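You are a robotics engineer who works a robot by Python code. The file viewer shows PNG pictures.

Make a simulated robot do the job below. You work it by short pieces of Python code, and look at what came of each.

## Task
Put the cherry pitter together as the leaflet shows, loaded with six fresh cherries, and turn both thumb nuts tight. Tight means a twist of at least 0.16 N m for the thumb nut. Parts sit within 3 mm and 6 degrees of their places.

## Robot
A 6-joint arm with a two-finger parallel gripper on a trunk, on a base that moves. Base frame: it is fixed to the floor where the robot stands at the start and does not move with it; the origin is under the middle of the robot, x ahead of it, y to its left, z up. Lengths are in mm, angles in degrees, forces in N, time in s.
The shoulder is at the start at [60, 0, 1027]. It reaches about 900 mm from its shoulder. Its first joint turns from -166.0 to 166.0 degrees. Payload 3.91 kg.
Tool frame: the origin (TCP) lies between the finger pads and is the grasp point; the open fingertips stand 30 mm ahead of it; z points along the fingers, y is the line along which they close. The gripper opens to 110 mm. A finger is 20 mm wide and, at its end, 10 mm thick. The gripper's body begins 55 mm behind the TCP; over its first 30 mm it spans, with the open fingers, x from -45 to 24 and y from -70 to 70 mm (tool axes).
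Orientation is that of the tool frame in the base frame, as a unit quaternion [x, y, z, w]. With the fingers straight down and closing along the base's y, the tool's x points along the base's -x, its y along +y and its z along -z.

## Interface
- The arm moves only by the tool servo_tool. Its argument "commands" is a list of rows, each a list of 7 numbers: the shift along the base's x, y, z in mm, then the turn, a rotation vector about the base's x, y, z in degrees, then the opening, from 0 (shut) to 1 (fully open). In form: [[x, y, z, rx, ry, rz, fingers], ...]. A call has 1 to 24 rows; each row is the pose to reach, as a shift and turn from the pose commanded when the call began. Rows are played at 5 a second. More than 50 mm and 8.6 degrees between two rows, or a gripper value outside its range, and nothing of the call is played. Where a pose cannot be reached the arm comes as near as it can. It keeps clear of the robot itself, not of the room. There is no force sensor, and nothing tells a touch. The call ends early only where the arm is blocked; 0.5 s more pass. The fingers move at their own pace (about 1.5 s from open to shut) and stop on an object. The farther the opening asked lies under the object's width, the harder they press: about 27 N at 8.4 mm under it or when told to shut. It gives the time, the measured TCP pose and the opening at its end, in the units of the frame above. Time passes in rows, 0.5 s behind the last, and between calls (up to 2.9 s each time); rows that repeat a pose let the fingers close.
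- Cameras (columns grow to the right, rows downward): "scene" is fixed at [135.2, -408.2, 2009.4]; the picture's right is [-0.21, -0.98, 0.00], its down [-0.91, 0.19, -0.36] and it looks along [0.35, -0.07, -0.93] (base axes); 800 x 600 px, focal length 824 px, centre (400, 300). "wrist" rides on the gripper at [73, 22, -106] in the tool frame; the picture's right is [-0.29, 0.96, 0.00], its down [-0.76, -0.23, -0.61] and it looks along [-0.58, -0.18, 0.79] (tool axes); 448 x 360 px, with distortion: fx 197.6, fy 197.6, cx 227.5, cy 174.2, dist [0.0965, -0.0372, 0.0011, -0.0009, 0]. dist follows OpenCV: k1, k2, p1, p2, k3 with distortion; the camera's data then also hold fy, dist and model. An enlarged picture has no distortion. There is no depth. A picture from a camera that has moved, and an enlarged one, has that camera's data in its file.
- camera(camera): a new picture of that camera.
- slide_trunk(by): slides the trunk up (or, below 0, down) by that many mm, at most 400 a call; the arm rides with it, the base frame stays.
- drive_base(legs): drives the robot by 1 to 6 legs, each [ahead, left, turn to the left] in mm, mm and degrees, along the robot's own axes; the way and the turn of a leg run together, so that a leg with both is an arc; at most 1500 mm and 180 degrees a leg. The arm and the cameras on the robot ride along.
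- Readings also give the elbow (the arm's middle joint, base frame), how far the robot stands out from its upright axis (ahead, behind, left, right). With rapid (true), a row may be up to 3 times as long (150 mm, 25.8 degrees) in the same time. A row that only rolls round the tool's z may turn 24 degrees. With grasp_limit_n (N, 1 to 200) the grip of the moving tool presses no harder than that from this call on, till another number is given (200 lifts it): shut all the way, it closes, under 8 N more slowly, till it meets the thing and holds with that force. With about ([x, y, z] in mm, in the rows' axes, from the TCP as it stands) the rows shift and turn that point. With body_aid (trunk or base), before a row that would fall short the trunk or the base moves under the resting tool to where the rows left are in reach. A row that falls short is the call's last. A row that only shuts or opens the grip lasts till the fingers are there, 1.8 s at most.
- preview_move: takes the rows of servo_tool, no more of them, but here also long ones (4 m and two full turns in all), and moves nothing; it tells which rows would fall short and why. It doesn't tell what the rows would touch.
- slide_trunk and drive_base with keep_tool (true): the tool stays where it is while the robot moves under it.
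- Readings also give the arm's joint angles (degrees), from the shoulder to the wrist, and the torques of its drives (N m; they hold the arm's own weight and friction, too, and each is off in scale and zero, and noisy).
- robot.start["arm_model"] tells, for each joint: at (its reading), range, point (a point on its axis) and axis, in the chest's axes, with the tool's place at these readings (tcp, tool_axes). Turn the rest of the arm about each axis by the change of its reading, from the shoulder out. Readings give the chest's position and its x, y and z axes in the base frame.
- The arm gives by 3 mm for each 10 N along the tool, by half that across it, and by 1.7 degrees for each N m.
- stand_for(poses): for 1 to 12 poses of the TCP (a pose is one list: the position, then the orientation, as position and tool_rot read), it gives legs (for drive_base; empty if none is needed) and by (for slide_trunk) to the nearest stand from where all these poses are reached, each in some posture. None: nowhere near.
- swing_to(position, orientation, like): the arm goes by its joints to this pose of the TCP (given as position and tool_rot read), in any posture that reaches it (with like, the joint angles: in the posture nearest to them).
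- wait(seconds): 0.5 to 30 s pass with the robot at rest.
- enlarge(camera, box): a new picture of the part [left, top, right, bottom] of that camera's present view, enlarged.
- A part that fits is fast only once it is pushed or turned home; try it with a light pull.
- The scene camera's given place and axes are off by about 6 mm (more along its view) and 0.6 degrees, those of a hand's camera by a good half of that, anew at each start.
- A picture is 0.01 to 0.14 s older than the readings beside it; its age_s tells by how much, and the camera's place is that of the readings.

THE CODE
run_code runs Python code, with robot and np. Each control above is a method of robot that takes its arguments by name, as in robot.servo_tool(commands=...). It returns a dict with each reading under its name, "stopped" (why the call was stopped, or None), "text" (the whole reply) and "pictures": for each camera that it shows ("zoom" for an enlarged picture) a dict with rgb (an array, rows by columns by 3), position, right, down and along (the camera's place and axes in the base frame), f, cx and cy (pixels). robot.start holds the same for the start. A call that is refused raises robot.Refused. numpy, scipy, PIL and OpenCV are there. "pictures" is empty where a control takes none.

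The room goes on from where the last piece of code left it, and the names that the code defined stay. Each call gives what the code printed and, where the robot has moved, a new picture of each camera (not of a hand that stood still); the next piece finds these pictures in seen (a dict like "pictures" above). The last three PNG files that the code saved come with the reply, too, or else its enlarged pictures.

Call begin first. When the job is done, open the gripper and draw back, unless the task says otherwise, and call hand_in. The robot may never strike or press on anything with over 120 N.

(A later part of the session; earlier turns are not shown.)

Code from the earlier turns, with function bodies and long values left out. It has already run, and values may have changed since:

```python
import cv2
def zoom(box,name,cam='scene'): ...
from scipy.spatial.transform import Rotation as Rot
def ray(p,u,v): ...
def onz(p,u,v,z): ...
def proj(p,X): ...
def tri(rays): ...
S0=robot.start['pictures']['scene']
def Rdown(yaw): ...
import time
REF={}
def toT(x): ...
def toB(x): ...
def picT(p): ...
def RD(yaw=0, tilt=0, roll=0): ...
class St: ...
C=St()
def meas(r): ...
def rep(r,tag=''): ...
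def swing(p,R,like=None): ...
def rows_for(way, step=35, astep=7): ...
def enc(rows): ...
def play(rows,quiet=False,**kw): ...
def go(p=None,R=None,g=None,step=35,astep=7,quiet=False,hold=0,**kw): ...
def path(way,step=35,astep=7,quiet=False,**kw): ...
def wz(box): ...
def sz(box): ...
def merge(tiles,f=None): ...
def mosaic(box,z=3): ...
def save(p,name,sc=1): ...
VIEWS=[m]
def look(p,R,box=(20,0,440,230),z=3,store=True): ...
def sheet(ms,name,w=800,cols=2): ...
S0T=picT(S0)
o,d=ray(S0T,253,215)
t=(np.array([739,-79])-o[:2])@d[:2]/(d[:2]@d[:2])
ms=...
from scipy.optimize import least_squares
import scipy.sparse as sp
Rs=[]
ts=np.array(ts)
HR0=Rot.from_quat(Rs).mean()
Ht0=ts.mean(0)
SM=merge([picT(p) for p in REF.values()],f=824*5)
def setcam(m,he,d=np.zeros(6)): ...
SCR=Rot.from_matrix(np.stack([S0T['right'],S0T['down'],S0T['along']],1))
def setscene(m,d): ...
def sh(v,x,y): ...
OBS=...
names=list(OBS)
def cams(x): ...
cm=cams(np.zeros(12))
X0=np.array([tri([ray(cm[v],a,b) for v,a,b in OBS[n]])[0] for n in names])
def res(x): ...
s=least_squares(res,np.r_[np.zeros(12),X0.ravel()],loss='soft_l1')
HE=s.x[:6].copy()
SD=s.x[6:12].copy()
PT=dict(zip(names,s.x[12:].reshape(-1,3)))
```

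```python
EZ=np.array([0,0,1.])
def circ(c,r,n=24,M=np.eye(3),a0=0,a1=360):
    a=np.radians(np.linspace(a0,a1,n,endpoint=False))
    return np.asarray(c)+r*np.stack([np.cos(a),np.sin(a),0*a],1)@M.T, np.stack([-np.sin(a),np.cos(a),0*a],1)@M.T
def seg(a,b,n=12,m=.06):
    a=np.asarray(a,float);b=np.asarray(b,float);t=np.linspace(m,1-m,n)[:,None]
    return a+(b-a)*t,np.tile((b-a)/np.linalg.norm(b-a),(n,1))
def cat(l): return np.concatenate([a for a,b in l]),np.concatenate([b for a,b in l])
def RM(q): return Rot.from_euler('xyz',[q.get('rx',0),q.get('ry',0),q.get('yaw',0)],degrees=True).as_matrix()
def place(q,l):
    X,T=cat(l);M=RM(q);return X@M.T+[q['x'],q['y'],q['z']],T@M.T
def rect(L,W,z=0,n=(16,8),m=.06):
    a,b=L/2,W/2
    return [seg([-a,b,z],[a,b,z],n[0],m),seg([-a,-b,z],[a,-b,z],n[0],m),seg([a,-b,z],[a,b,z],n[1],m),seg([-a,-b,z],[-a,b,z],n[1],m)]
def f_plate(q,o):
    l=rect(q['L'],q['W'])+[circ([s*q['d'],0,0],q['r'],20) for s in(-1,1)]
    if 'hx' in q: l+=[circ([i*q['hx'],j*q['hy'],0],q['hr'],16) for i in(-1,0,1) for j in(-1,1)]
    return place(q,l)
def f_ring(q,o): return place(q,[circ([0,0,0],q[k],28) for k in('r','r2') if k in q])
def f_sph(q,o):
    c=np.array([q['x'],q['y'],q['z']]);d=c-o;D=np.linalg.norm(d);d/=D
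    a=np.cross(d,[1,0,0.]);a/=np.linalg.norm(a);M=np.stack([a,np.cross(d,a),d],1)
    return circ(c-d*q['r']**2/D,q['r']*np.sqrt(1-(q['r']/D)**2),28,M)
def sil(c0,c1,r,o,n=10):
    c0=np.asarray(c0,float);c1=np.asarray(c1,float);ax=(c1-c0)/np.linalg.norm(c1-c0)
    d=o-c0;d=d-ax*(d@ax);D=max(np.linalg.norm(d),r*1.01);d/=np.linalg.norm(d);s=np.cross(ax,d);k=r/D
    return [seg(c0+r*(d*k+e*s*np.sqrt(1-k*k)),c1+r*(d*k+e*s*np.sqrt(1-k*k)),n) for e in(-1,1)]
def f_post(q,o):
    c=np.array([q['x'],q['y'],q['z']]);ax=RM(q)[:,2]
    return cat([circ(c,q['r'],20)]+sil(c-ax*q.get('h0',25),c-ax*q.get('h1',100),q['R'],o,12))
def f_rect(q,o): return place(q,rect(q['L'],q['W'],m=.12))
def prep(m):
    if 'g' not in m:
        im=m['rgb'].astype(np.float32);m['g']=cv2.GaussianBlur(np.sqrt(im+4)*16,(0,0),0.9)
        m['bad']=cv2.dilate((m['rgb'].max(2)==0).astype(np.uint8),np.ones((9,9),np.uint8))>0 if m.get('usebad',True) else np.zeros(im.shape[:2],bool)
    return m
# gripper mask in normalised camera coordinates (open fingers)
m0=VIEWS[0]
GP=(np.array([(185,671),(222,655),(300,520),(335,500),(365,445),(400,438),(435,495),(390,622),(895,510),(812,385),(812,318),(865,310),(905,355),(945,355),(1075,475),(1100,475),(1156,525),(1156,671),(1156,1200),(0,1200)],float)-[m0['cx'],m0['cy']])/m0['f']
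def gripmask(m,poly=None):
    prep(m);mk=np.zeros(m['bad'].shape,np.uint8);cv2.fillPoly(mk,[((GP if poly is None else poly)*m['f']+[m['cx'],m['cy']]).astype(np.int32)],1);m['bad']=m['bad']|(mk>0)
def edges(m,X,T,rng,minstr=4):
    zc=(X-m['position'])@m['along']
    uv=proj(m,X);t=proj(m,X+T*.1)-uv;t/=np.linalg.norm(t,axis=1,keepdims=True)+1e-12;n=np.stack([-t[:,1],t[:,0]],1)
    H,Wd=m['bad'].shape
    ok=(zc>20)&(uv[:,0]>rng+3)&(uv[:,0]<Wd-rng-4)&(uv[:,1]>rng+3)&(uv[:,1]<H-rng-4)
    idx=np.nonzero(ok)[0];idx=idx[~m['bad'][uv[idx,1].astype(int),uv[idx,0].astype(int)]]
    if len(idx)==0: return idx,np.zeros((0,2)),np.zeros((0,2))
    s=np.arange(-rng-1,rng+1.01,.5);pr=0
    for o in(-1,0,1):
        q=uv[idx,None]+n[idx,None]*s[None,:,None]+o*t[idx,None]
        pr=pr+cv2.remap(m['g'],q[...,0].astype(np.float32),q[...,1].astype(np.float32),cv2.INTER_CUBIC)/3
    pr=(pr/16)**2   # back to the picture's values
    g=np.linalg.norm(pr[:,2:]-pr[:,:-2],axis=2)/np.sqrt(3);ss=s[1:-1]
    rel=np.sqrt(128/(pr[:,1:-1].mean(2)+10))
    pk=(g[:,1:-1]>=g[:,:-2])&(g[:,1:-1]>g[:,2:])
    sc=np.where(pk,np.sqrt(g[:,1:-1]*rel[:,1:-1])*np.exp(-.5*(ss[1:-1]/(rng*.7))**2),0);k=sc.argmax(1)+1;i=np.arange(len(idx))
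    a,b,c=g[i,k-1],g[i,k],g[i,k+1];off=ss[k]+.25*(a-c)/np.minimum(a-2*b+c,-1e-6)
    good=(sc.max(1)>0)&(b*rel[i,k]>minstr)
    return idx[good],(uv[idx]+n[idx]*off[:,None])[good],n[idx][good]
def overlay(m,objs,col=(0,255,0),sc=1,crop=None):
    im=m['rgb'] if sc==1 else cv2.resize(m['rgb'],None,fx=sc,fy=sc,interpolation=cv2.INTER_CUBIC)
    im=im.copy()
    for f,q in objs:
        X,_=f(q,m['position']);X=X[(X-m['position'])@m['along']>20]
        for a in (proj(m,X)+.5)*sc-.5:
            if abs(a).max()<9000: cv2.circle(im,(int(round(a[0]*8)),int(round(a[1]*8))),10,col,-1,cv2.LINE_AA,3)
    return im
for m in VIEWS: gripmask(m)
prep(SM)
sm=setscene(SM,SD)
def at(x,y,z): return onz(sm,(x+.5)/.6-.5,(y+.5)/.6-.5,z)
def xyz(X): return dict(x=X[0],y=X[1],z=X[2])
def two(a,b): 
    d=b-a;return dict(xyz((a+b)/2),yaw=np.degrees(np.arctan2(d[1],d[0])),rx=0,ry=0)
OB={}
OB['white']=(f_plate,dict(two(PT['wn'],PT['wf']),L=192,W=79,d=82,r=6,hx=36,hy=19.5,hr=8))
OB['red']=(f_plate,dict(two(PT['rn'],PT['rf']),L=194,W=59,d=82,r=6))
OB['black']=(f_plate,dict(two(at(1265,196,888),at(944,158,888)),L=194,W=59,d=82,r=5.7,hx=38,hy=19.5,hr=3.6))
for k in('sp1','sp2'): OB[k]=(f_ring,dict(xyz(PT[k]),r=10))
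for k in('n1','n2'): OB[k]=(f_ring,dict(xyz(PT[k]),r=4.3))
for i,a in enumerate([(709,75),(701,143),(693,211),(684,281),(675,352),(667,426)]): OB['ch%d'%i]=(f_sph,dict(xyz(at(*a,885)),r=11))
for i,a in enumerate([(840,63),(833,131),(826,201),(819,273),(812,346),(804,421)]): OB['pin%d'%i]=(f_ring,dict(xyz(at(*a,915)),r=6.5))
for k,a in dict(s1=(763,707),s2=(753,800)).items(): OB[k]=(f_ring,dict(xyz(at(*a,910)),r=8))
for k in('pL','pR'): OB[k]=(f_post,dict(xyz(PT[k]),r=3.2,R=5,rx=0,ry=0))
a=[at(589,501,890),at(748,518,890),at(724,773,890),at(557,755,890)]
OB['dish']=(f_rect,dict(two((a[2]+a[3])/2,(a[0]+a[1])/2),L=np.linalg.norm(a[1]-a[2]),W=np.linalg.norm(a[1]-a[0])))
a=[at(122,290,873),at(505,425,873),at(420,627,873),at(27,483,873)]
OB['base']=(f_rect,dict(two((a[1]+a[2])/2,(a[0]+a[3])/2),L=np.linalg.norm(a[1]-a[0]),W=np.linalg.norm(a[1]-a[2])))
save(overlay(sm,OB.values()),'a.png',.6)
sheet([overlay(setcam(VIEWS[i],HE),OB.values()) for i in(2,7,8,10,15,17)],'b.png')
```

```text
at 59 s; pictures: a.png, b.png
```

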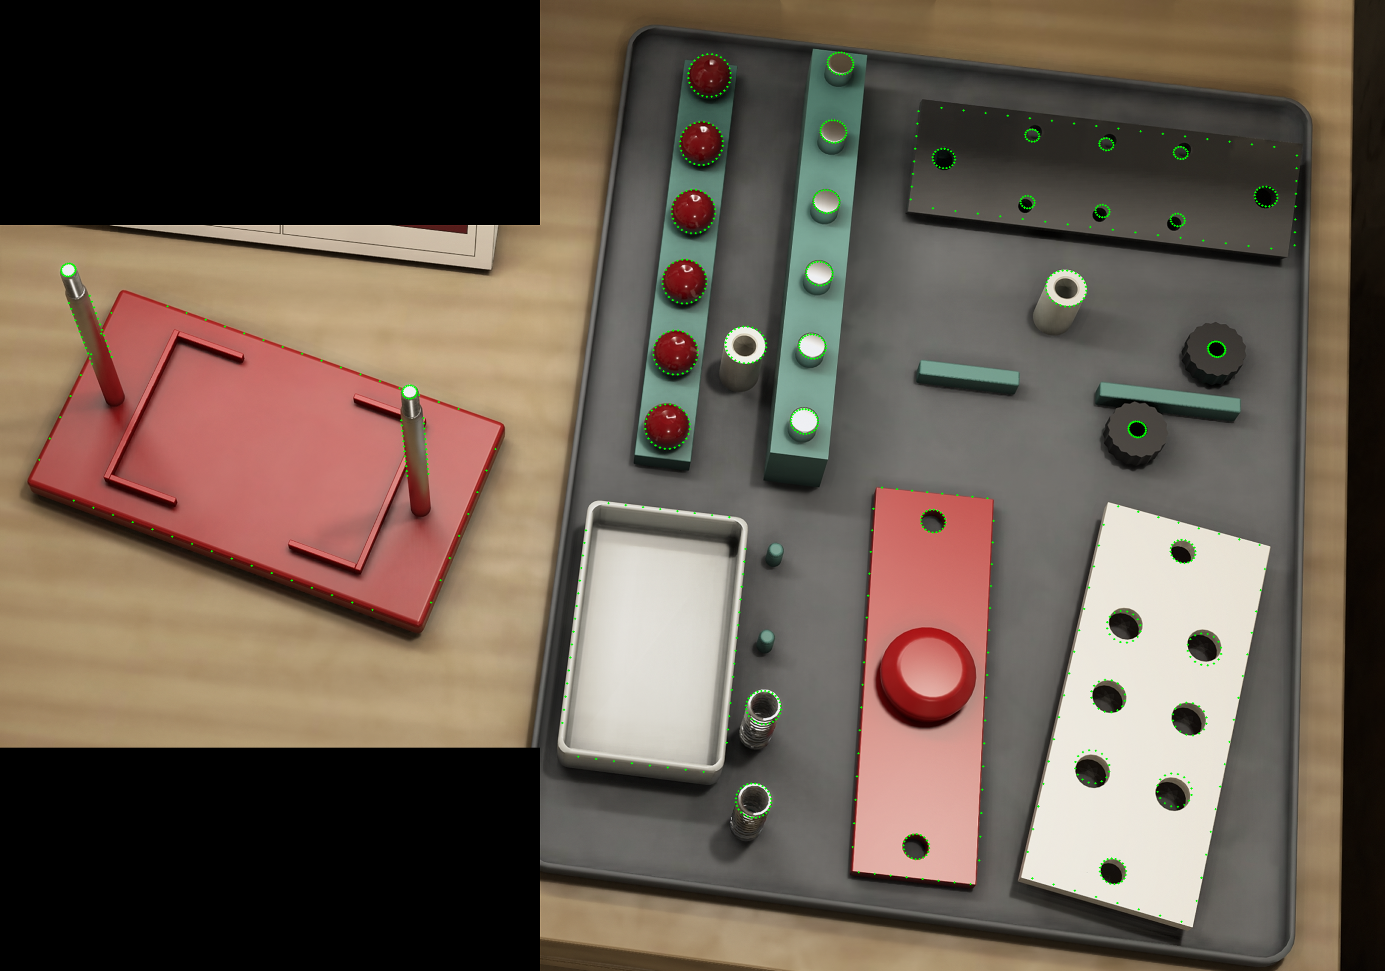

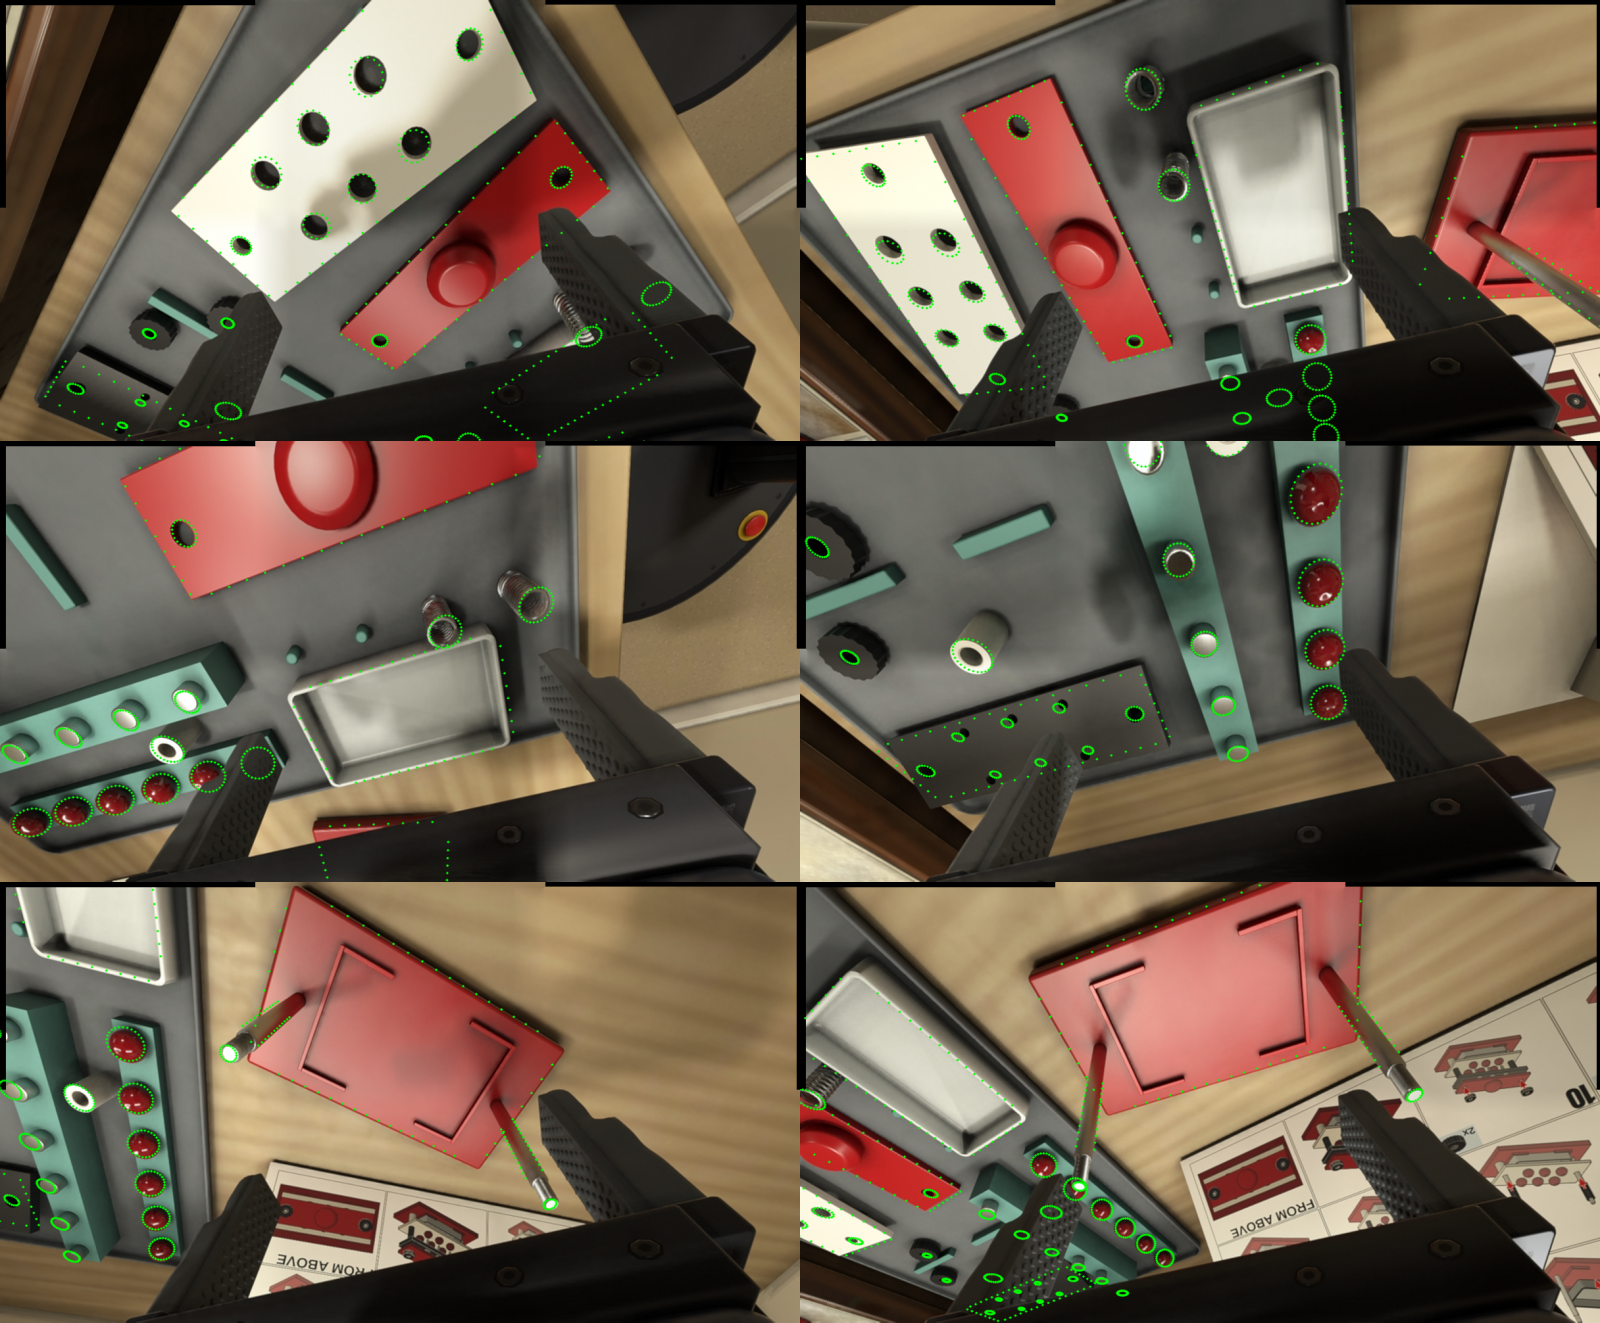

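```python
OB['black'][1]['rx']=-15;OB['black'][1]['hx']=38
OB['white'][1]['hx']=37
for i in range(6): OB['pin%d'%i][1].update(xyz(at(*[(840,63),(833,131),(826,201),(819,273),(812,346),(804,421)][i],912)))
DV={i:np.zeros(6) for i in range(len(VIEWS))}
def fitobj(name,ob,cs,free,rngs=(8,5,3,2.5),prior=None,ret=False):
    f,q=ob;q0=dict(q)
    for rng in rngs:
        D=[(c,)+edges(c,*f(q,c['position']),rng) for c in cs];D=[d for d in D if len(d[1])>2]
        def rs(x):
            qq=dict(q,**dict(zip(free,x)));o=[((proj(c,f(qq,c['position'])[0][i])-e)*n).sum(1) for c,i,e,n in D]
            o.append(np.array([(qq[k]-q0[k])/(prior or {}).get(k,20) for k in free]));return np.concatenate(o)
        s=least_squares(rs,[q[k] for k in free],loss='cauchy',f_scale=max(.5,rng/5));q.update(zip(free,s.x))
    if name: print(name,{k:round(float(v),2) for k,v in q.items()},'n',len(s.fun),'med',round(float(np.median(abs(s.fun))),2),'in',round(float(np.mean(abs(s.fun)<1)),2))
    return s
def BA(obn,vids,rng,fixed=()):
    global HE,SD
    keys=[(n,k) for n in obn for k in OB[n][1] if (n,k) not in fixed]
    nv=len(vids);x0=np.r_[HE,SD,np.concatenate([DV[i] for i in vids]),[OB[n][1][k] for n,k in keys]]
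    def un(x):
        cs={i:setcam(VIEWS[i],x[:6],x[12+6*j:18+6*j]) for j,i in enumerate(vids)};cs['s']=setscene(SM,x[6:12])
        qs={n:dict(OB[n][1]) for n in obn}
        for (n,k),v in zip(keys,x[12+6*nv:]): qs[n][k]=v
        return cs,qs
    cs,qs=un(x0);D=[]
    for v,c in cs.items():
        for n in obn:
            i,e,nn=edges(c,*OB[n][0](qs[n],c['position']),rng)
            if len(i)>4: D.append((v,n,i,e,nn))
    def rs(x):
        cs,qs=un(x);cache={};o=[]
        for v,n,i,e,nn in D:
            f=OB[n][0]
            if f in(f_sph,f_post): X=f(qs[n],cs[v]['position'])[0]
            else:
                if n not in cache: cache[n]=f(qs[n],None)[0]
                X=cache[n]
            r=((proj(cs[v],X[i])-e)*nn).sum(1);c=max(.4,rng/6)
            o.append(np.sign(r)*c*np.sqrt(np.log1p((r/c)**2))/1.0)
        o+=[x[:12]/[4,4,4,.4,.4,.4,8,8,8,.6,.6,.6],x[12:12+6*nv]/np.tile([.6,.6,.6,.12,.12,.12],nv),(x[12+6*nv:]-x0[12+6*nv:])/10]
        return np.concatenate(o)
    nr=sum(len(d[2]) for d in D);J=sp.lil_matrix((nr+len(x0),len(x0)),dtype=int);r0=0
    for v,n,i,e,nn in D:
        cols=list(range(6,12)) if v=='s' else list(range(6))+list(range(12+6*vids.index(v),18+6*vids.index(v)))
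        cols+=[12+6*nv+j for j,(a,k) in enumerate(keys) if a==n]
        J[r0:r0+len(i),cols]=1;r0+=len(i)
    for j in range(len(x0)): J[nr+j,j]=1
    from scipy.optimize._numdiff import approx_derivative,group_columns
    J=J.tocsr();grp=group_columns(J);x=x0.copy();r=rs(x)
    for it in range(6):
        Jm=approx_derivative(rs,x,method='2-point',abs_step=1e-4,f0=r,sparsity=(J,grp));Hh=(Jm.T@Jm).toarray();dx=-np.linalg.solve(Hh,Jm.T@r)
        for a in(1,.5,.25,.1):
            r2=rs(x+a*dx)
            if r2@r2<r@r: x=x+a*dx;r=r2;break
    cs,qs=un(x);HE=x[:6].copy();SD=x[6:12].copy()
    for j,i in enumerate(vids): DV[i]=x[12+6*j:18+6*j].copy()
    for n in obn: OB[n][1].update(qs[n])
    print('rng',rng,'n',nr,'med',np.median(abs(r[:nr])).round(3),'HE',HE,'sd',np.sqrt(np.diag(np.linalg.inv(Hh)))[:6],'SD',SD)
def allc(): return [setcam(VIEWS[i],HE,DV[i]) for i in DV]+[setscene(SM,SD)]
t0=time.time()
for n in OB: fitobj(n,OB[n],allc(),list(OB[n][1]),rngs=(10,6,4))
for rng in(5,3,2.5): BA(list(OB),list(DV),rng)
print(time.time()-t0)
for n in OB: print(n,{k:round(float(v),2) for k,v in OB[n][1].items()})
for i in DV: print(i,DV[i],VIEWS[i]['mes'][0]-VIEWS[i]['cmd'][0])
cs=allc();save(overlay(cs[-1],OB.values()),'a.png',.6)
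sheet([overlay(cs[i],OB.values()) for i in(2,7,11,10,15,17)],'b.png')
```

```text
white {'x': 644.31, 'y': -588.9, 'z': 884.06, 'yaw': -9.28, 'rx': -0.16, 'ry': -0.52, 'L': 192.65, 'W': 79.72, 'd': 81.55, 'r': 5.69, 'hx': 37.76, 'hy': 18.95, 'hr': 7.86} n 2120 med 0.98 in 0.51
red {'x': 648.31, 'y': -485.07, 'z': 871.31, 'yaw': 1.16, 'rx': -0.55, 'ry': -0.32, 'L': 193.3, 'W': 57.57, 'd': 81.72, 'r': 5.95} n 928 med 1.19 in 0.44
black {'x': 923.57, 'y': -555.28, 'z': 887.16, 'yaw': 89.49, 'rx': -22.69, 'ry': 0.1, 'L': 193.34, 'W': 57.57, 'd': 81.95, 'r': 5.5, 'hx': 37.86, 'hy': 18.88, 'hr': 3.22} n 590 med 0.76 in 0.63
sp1 {'x': 800.37, 'y': -381.41, 'z': 898.16, 'r': 10.02} n 188 med 0.95 in 0.52
sp2 {'x': 853.52, 'y': -537.27, 'z': 895.86, 'r': 10.07} n 152 med 0.24 in 0.79
n1 {'x': 837.91, 'y': -616.29, 'z': 879.33, 'r': 4.36} n 152 med 0.88 in 0.57
n2 {'x': 789.2, 'y': -579.24, 'z': 878.88, 'r': 4.56} n 172 med 1.27 in 0.45
ch0 {'x': 959.35, 'y': -349.85, 'z': 883.49, 'r': 11.15} n 177 med 1.29 in 0.41
ch1 {'x': 918.87, 'y': -349.4, 'z': 883.84, 'r': 11.28} n 170 med 1.42 in 0.38
ch2 {'x': 878.39, 'y': -349.15, 'z': 883.98, 'r': 11.48} n 200 med 1.52 in 0.33
ch3 {'x': 838.55, 'y': -348.78, 'z': 883.55, 'r': 11.51} n 234 med 1.31 in 0.41
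ch4 {'x': 798.97, 'y': -348.48, 'z': 882.35, 'r': 11.2} n 227 med 1.21 in 0.44
ch5 {'x': 760.33, 'y': -349.26, 'z': 880.92, 'r': 11.42} n 261 med 1.19 in 0.46
pin0 {'x': 957.52, 'y': -414.46, 'z': 912.95, 'r': 6.52} n 83 med 0.71 in 0.65
pin1 {'x': 918.91, 'y': -414.32, 'z': 910.79, 'r': 6.47} n 132 med 1.1 in 0.46
pin2 {'x': 878.14, 'y': -413.93, 'z': 912.61, 'r': 6.53} n 189 med 0.96 in 0.51
pin3 {'x': 838.55, 'y': -414.0, 'z': 910.97, 'r': 6.02} n 187 med 1.04 in 0.49
pin4 {'x': 798.33, 'y': -413.25, 'z': 911.5, 'r': 6.35} n 179 med 0.97 in 0.52
pin5 {'x': 758.05, 'y': -413.03, 'z': 911.49, 'r': 6.23} n 147 med 0.95 in 0.52
s1 {'x': 613.49, 'y': -407.37, 'z': 909.49, 'r': 6.91} n 219 med 0.88 in 0.55
s2 {'x': 568.59, 'y': -407.29, 'z': 910.54, 'r': 7.33} n 168 med 0.81 in 0.55
pL {'x': 740.58, 'y': -74.48, 'z': 1016.99, 'r': 2.97, 'R': 4.96, 'rx': 0.66, 'ry': -1.44} n 224 med 0.57 in 0.7
pR {'x': 703.84, 'y': -233.48, 'z': 1013.04, 'r': 2.97, 'R': 4.79, 'rx': 0.02, 'ry': 0.97} n 258 med 1.04 in 0.47
dish {'x': 647.44, 'y': -353.75, 'z': 889.55, 'yaw': 0.14, 'rx': -0.13, 'ry': -1.2, 'L': 127.35, 'W': 77.77} n 355 med 0.94 in 0.54
base {'x': 721.18, 'y': -153.65, 'z': 878.46, 'yaw': 76.67, 'rx': -0.25, 'ry': -0.68, 'L': 206.17, 'W': 112.82} n 307 med 0.65 in 0.62
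rng 5 n 8004 med 0.268 HE [-0.02 -0.21 -3.56  0.43 -0.02 -0.  ] sd [0.21 0.19 1.1  0.04 0.04 0.05] SD [ 4.84  6.7  -7.7   0.18 -0.06 -0.25]
rng 3 n 7976 med 0.197 HE [-0.02 -0.29 -3.47  0.44  0.01  0.01] sd [0.21 0.2  1.1  0.04 0.04 0.05] SD [ 4.24  6.54 -7.83  0.21 -0.06 -0.22]
rng 2.5 n 7961 med 0.188 HE [-0.02 -0.31 -3.43  0.44  0.02  0.02] sd [0.21 0.2  1.1  0.04 0.04 0.05] SD [ 3.99  6.48 -7.95  0.23 -0.07 -0.22]
25.022502660751343
white {'x': 644.76, 'y': -589.32, 'z': 882.84, 'yaw': -9.39, 'rx': -0.12, 'ry': -0.1, 'L': 194.3, 'W': 80.05, 'd': 82.11, 'r': 5.73, 'hx': 38.05, 'hy': 19.02, 'hr': 7.91}
red {'x': 648.89, 'y': -485.11, 'z': 870.48, 'yaw': 1.05, 'rx': -0.21, 'ry': -0.05, 'L': 194.13, 'W': 57.71, 'd': 82.12, 'r': 5.86}
black {'x': 925.06, 'y': -555.61, 'z': 885.62, 'yaw': 89.69, 'rx': -22.81, 'ry': 0.01, 'L': 194.33, 'W': 58.03, 'd': 82.2, 'r': 5.69, 'hx': 38.03, 'hy': 19.01, 'hr': 3.54}
sp1 {'x': 801.37, 'y': -381.5, 'z': 896.91, 'r': 10.1}
sp2 {'x': 853.44, 'y': -537.24, 'z': 897.3, 'r': 10.05}
n1 {'x': 839.1, 'y': -617.07, 'z': 877.91, 'r': 4.29}
n2 {'x': 790.0, 'y': -579.71, 'z': 877.85, 'r': 4.46}
ch0 {'x': 959.56, 'y': -348.96, 'z': 883.75, 'r': 11.14}
ch1 {'x': 919.43, 'y': -348.83, 'z': 883.5, 'r': 11.15}
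ch2 {'x': 879.35, 'y': -348.68, 'z': 883.39, 'r': 11.17}
ch3 {'x': 839.31, 'y': -348.5, 'z': 883.25, 'r': 11.2}
ch4 {'x': 799.37, 'y': -348.27, 'z': 882.92, 'r': 11.16}
ch5 {'x': 759.3, 'y': -348.09, 'z': 883.0, 'r': 11.12}
pin0 {'x': 959.32, 'y': -414.19, 'z': 910.92, 'r': 6.74}
pin1 {'x': 919.39, 'y': -413.9, 'z': 910.79, 'r': 6.68}
pin2 {'x': 879.41, 'y': -413.78, 'z': 910.66, 'r': 6.65}
pin3 {'x': 838.99, 'y': -413.44, 'z': 910.54, 'r': 6.22}
pin4 {'x': 798.99, 'y': -413.28, 'z': 910.45, 'r': 6.26}
pin5 {'x': 759.06, 'y': -413.1, 'z': 910.13, 'r': 6.22}
s1 {'x': 613.08, 'y': -407.17, 'z': 910.15, 'r': 6.96}
s2 {'x': 568.68, 'y': -407.21, 'z': 910.33, 'r': 7.44}
pL {'x': 741.61, 'y': -73.61, 'z': 1014.99, 'r': 2.99, 'R': 4.93, 'rx': 0.02, 'ry': -0.33}
pR {'x': 703.12, 'y': -233.17, 'z': 1014.73, 'r': 3.01, 'R': 4.91, 'rx': -0.03, 'ry': -0.15}
dish {'x': 648.09, 'y': -353.7, 'z': 889.4, 'yaw': 0.02, 'rx': -0.0, 'ry': -0.01, 'L': 125.17, 'W': 77.79}
base {'x': 721.76, 'y': -153.26, 'z': 877.8, 'yaw': 76.43, 'rx': 0.69, 'ry': 0.05, 'L': 206.85, 'W': 113.75}
0 [-0.24  0.87 -0.55 -0.09  0.11  0.06] [0.03 0.91 0.8 ]
1 [-0.41  0.1  -0.36 -0.03 -0.04  0.05] [ 0.86  0.81 -0.3 ]
2 [ 0.4  -0.53 -0.11 -0.06 -0.16 -0.4 ] [ 0.21 -0.69  0.4 ]
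3 [ 0.15 -0.27  0.26 -0.07 -0.1  -0.42] [0.98 1.06 1.3 ]
4 [-0.71 -0.11  0.32  0.04 -0.16 -0.2 ] [0.98 0.75 0.9 ]
5 [0.28 0.23 0.21 0.11 0.02 0.27] [0.27 0.07 0.9 ]
6 [-0.03  0.75  0.49  0.1   0.07  0.14] [-0.23  0.91  0.2 ]
7 [ 0.43  0.82  0.8  -0.23  0.02  0.17] [0.15 1.05 1.4 ]
8 [ 0.03 -0.14 -0.31 -0.    0.15 -0.01] [ 0.23 -0.21  1.  ]
9 [-0.87  0.97 -0.12  0.06 -0.06 -0.02] [-0.14  0.75  0.4 ]
10 [ 0.49 -0.01 -0.37  0.01  0.03 -0.04] [ 0.7  -0.44  0.1 ]
11 [ 0.68 -0.25 -0.1   0.06 -0.05  0.03] [ 1.    0.02 -0.1 ]
12 [-0.44 -0.8  -0.49 -0.07 -0.14  0.09] [-0.13 -0.64 -0.2 ]
13 [ 0.2  -0.25  0.16  0.01 -0.01  0.07] [ 1.8  0.5 -0.5]
14 [ 0.35  0.16 -0.52 -0.07 -0.14 -0.07] [0.8  0.05 0.1 ]
15 [ 0.45 -0.66 -0.43 -0.03  0.18  0.02] [ 1.05 -0.39 -0.4 ]
16 [-0.72  0.6   0.08 -0.02 -0.13 -0.1 ] [-0.72  0.15 -0.1 ]
17 [ 0.13  0.05 -0.25 -0.09  0.05  0.38] [-0.19 -0.37  0.8 ]
18 [-0.03 -1.39  1.38  0.08 -0.22 -0.03] [ 0.33 -1.25  1.3 ]
at 59 s; pictures: a.png, b.png
```

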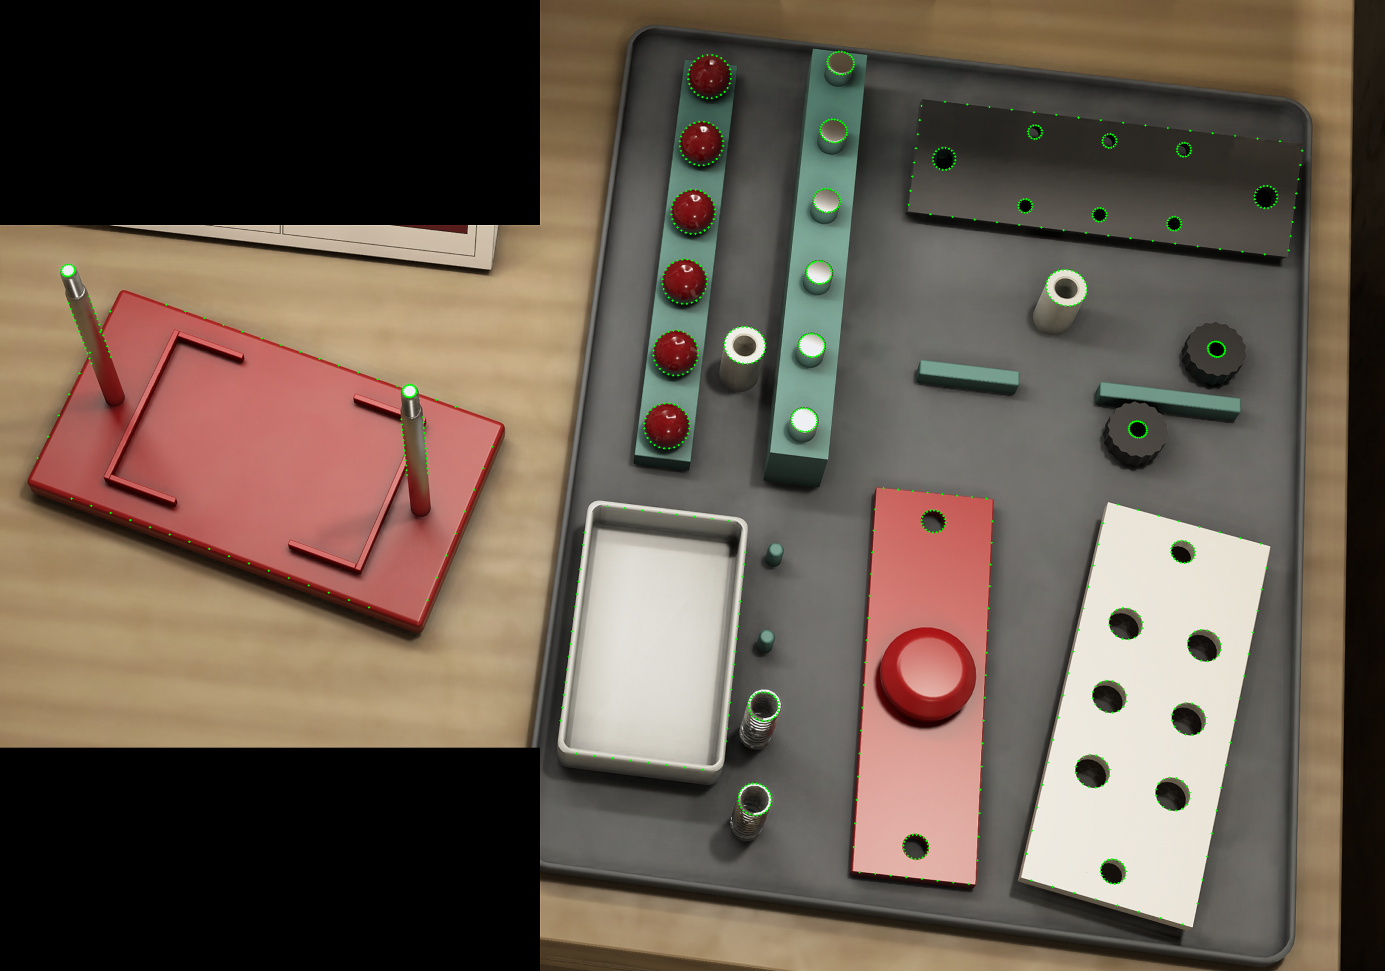

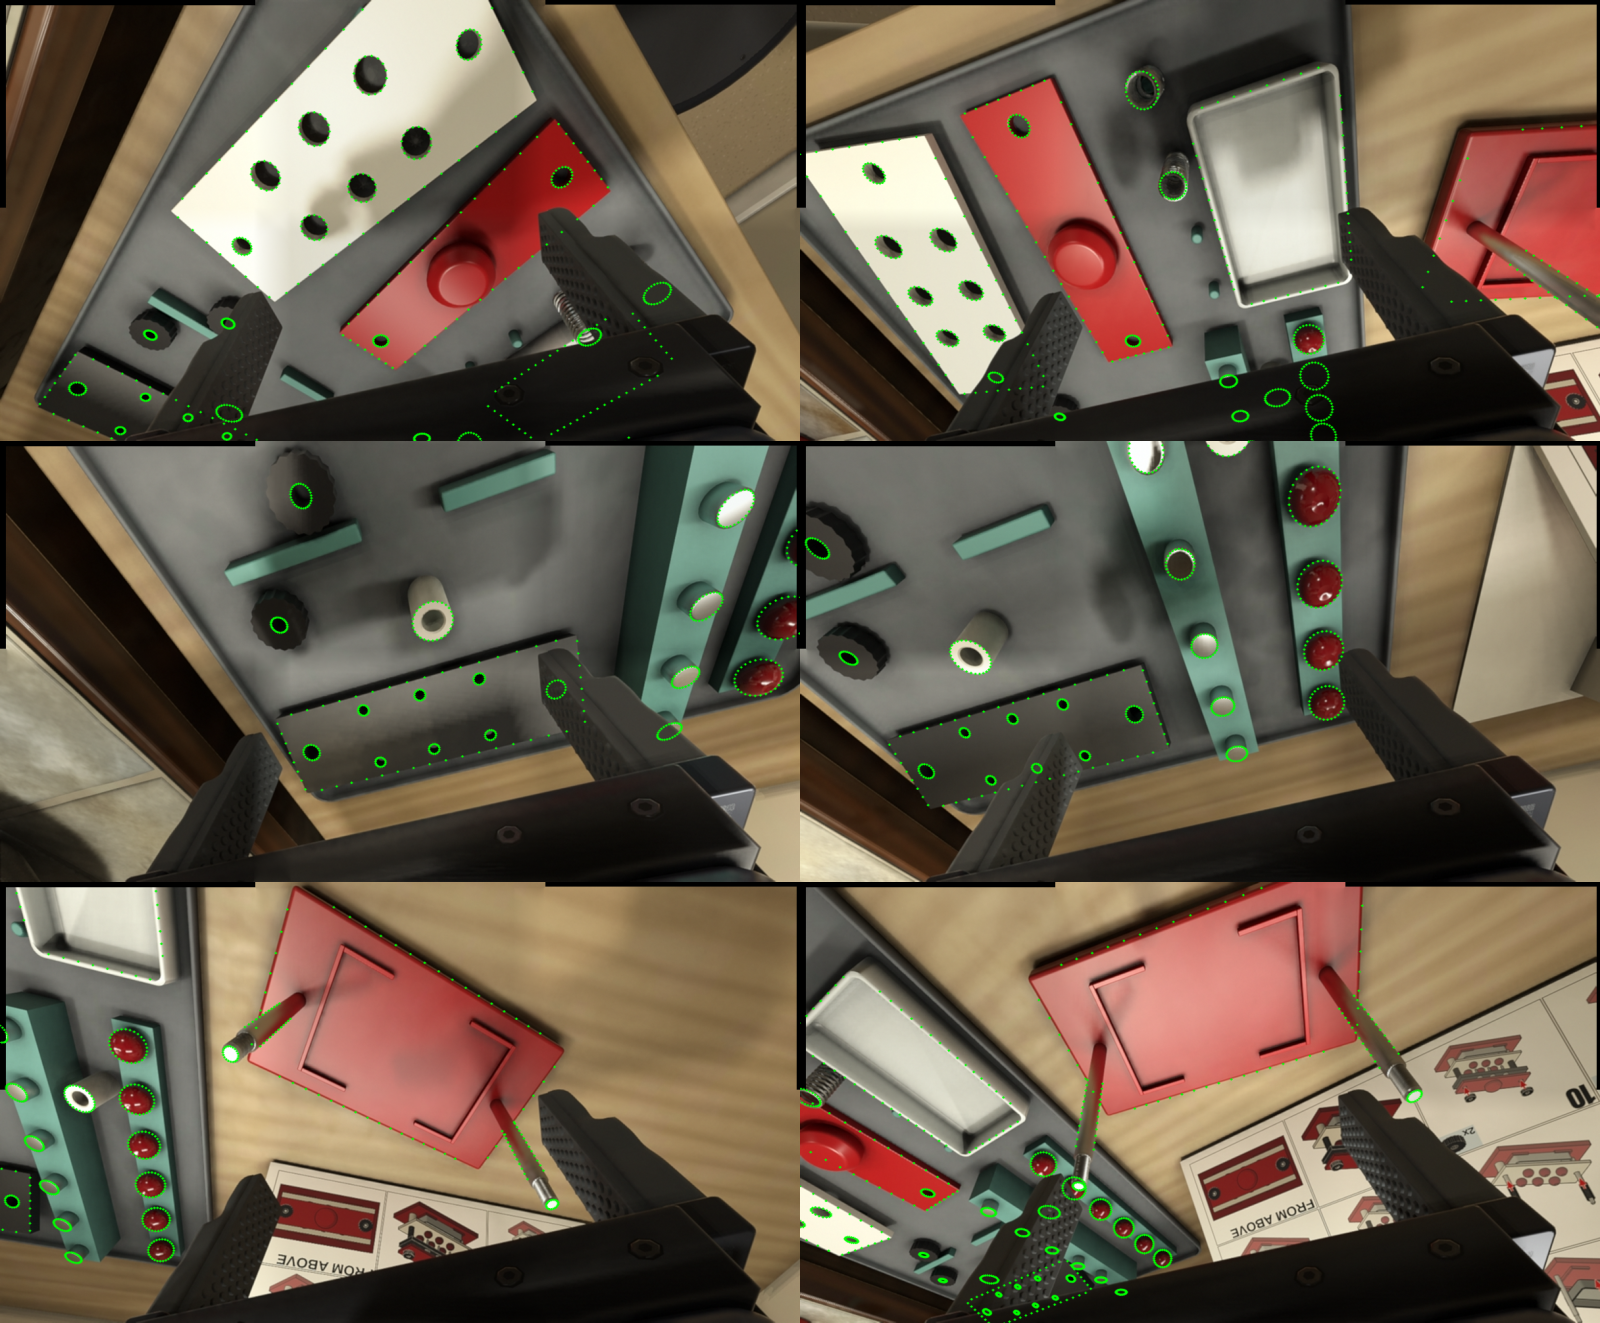

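```python
go([600,-200,1075],RD(0));go([590,20,1075],RD(0));go([600,40,1000],RD(0))
FV={}
for g in(1,.7,.4,.15,0):
    go(g=g,hold=2);m=mosaic([90,90,380,230],z=4);m['w']=C.w;FV[g]=m
def br(m,gam=.5): return (255*(m['rgb']/255.)**gam).astype(np.uint8)
print([ (m['rgb'].shape,m['cx'],m['cy']) for m in FV.values()])
sheet([br(FV[1]),br(FV[.7])],'a.png',w=FV[1]['rgb'].shape[1],cols=1)
sheet([br(FV[.4]),br(FV[.15])],'b.png',w=FV[1]['rgb'].shape[1],cols=1)
save(br(FV[0]),'c.png')
```

```text
t 60.2 cmd [ 600. -200. 1075.] err [-0.36 -0.03 -0.9 ] rot [-0.06 -0.36  0.09] w 110.0 
 t 62.4 cmd [ 590.   20. 1075.] err [-0.28 -0.58  0.7 ] rot [ 0.13 -0.09 -0.03] w 110.0 
 t 63.5 cmd [ 600.   40. 1000.] err [0.34 0.59 1.5 ] rot [ 0.02 -0.11 -0.03] w 110.0 
 t 64.1 cmd [ 600.   40. 1000.] err [0.09 0.4  1.6 ] rot [ 0.02 -0.11 -0.03] w 110.0 
 t 65.3 cmd [ 600.   40. 1000.] err [0.73 0.09 1.1 ] rot [ 0.02 -0.11 -0.03] w 77.0 
 t 66.5 cmd [ 600.   40. 1000.] err [1.27 0.07 2.3 ] rot [-0.09 -0.13 -0.03] w 44.1 
 t 67.7 cmd [ 600.   40. 1000.] err [1.27 0.07 0.9 ] rot [-0.11 -0.02 -0.03] w 16.9 
 t 68.7 cmd [ 600.   40. 1000.] err [ 0.99 -0.03  1.1 ] rot [-0.23 -0.04 -0.03] w 0.0 
[((553, 1134, 3), np.float64(538.7506614589895), np.float64(332.5596583772921)), ((553, 1134, 3), np.float64(538.7506614589895), np.float64(332.5596583772921)), ((553, 1134, 3), np.float64(538.7506614589895), np.float64(332.5596583772921)), ((553, 1134, 3), np.float64(538.7506614589895), np.float64(332.5596583772921)), ((553, 1134, 3), np.float64(538.7506614589895), np.float64(332.5596583772921))]
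at 69 s; pictures: scene, wrist, a.png, b.png, c.png
```

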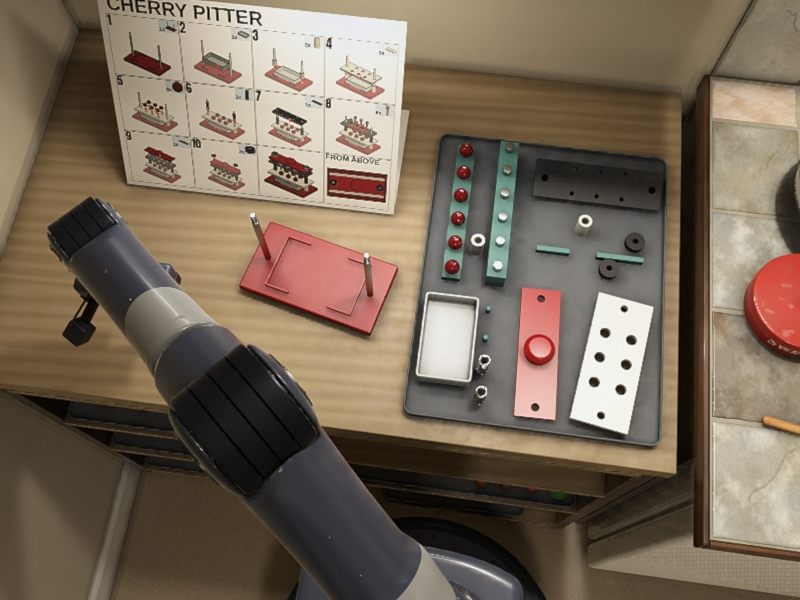

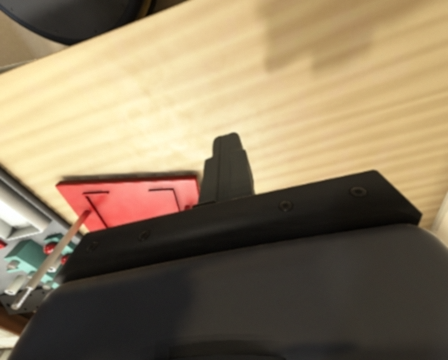

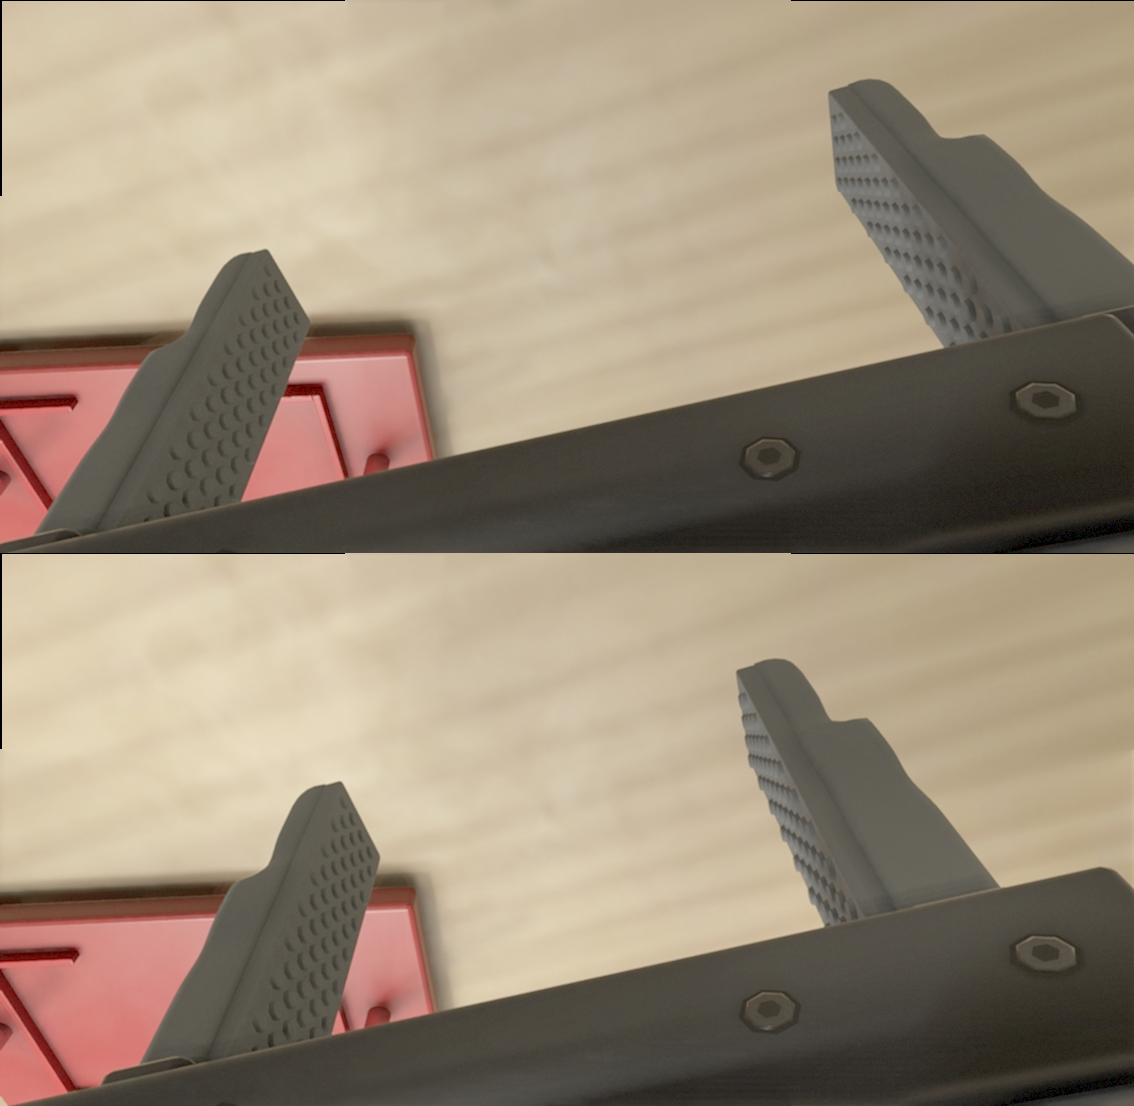

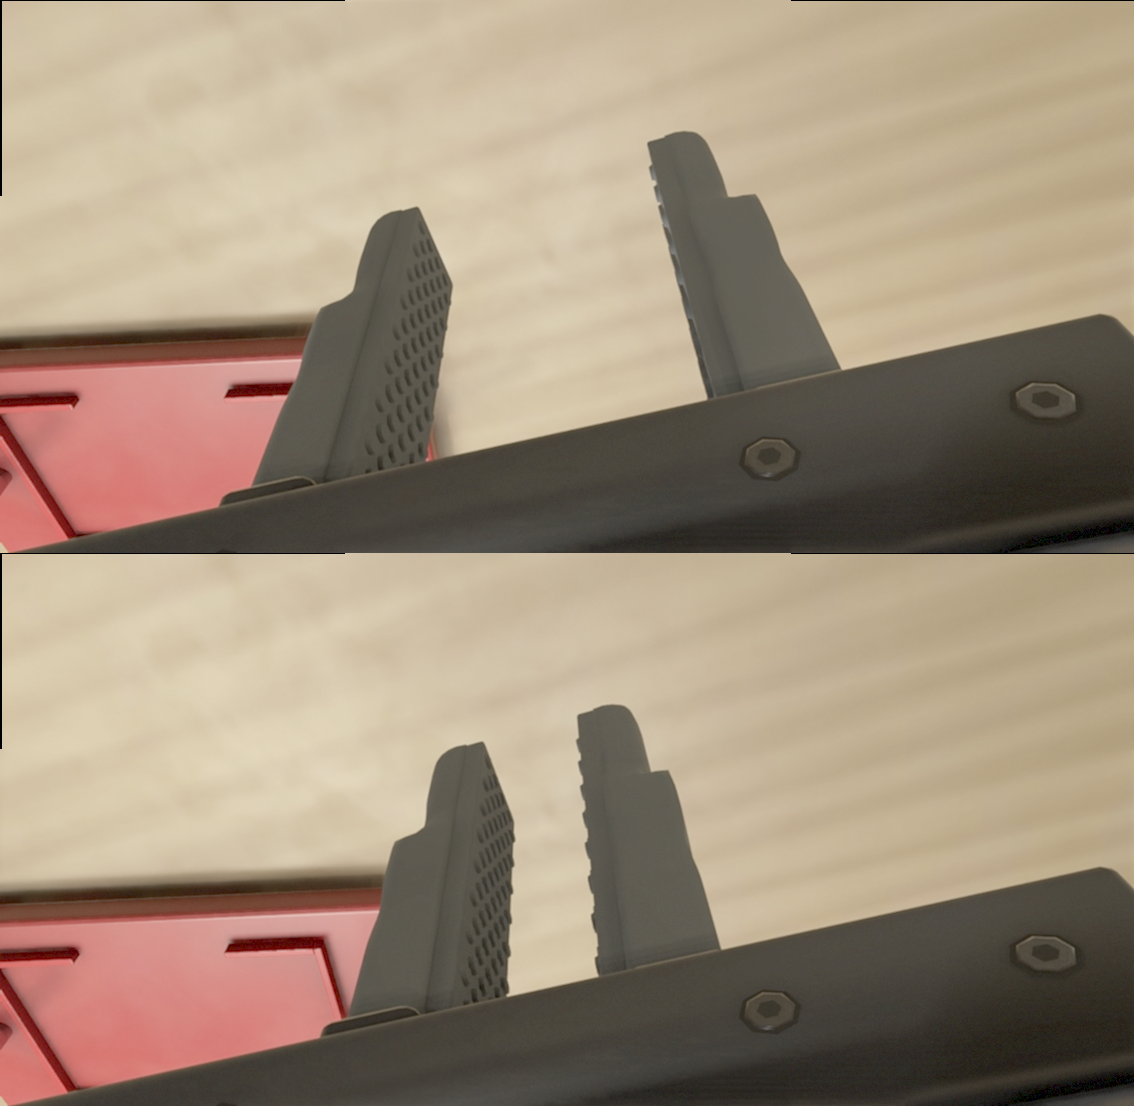

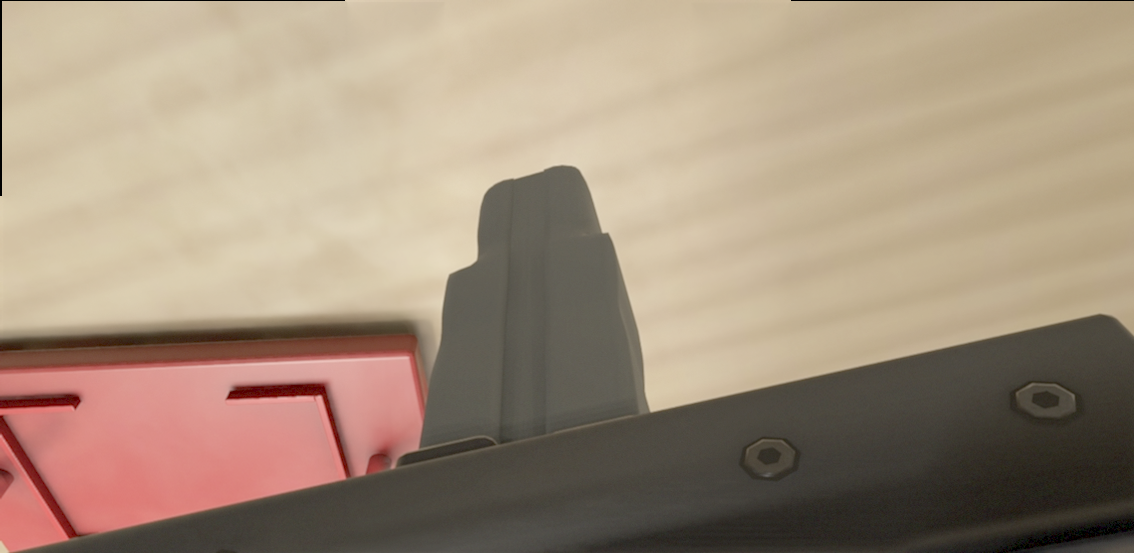

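```python
def toolcam(m,he=None): return setcam(dict(m,cmd=(np.zeros(3),Rot.identity())),HE if he is None else he)
FO=[(110,-1,0,267,249),(110,-1,1,310,321),(110,1,0,828,92),(110,1,1,836,185),(77,-1,0,341,228),(77,-1,1,380,304),(77,1,0,736,118),(44,-1,0,417,207),(44,-1,1,452,285),(44,1,0,647,143),(16.5,-1,0,483,188),(16.5,-1,1,514,270),(16.5,1,0,577,162)]
tc=toolcam(FV[1])
def rs(x): return np.concatenate([proj(tc,[x[k],x[3]+s*(w/2+x[4]),x[2]])-[a,b] for w,s,k,a,b in FO])
s=least_squares(rs,[9,-9,30,0,0]);print(s.x,s.fun.std())
go([590,20,1075],RD(0),g=1)
ms=[look([700,-70,1060],RD(0,25),box=(130,20,330,200),z=5,store=False)]
save(ms[0],'a.png')
sm=setscene(SM,SD)
# floor height: corners of the pin rack and cherry rack, scene picture
c=sm['rgb'][640:860,1020:1420];save(c,'b.png',3)
```

```text
[  8.9  -10.39  30.52   0.22   1.14] 0.3784528709803902
 t 69.8 cmd [ 590.   20. 1075.] err [-0.74  0.42  1.7 ] rot [ 0.02 -0.11 -0.03] w 66.3 
 t 71.7 cmd [ 700.  -70. 1060.] err [ 1.39 -1.09  1.  ] rot [0.09 0.07 0.12] w 110.0
at 72 s; pictures: scene, wrist, a.png, b.png
```

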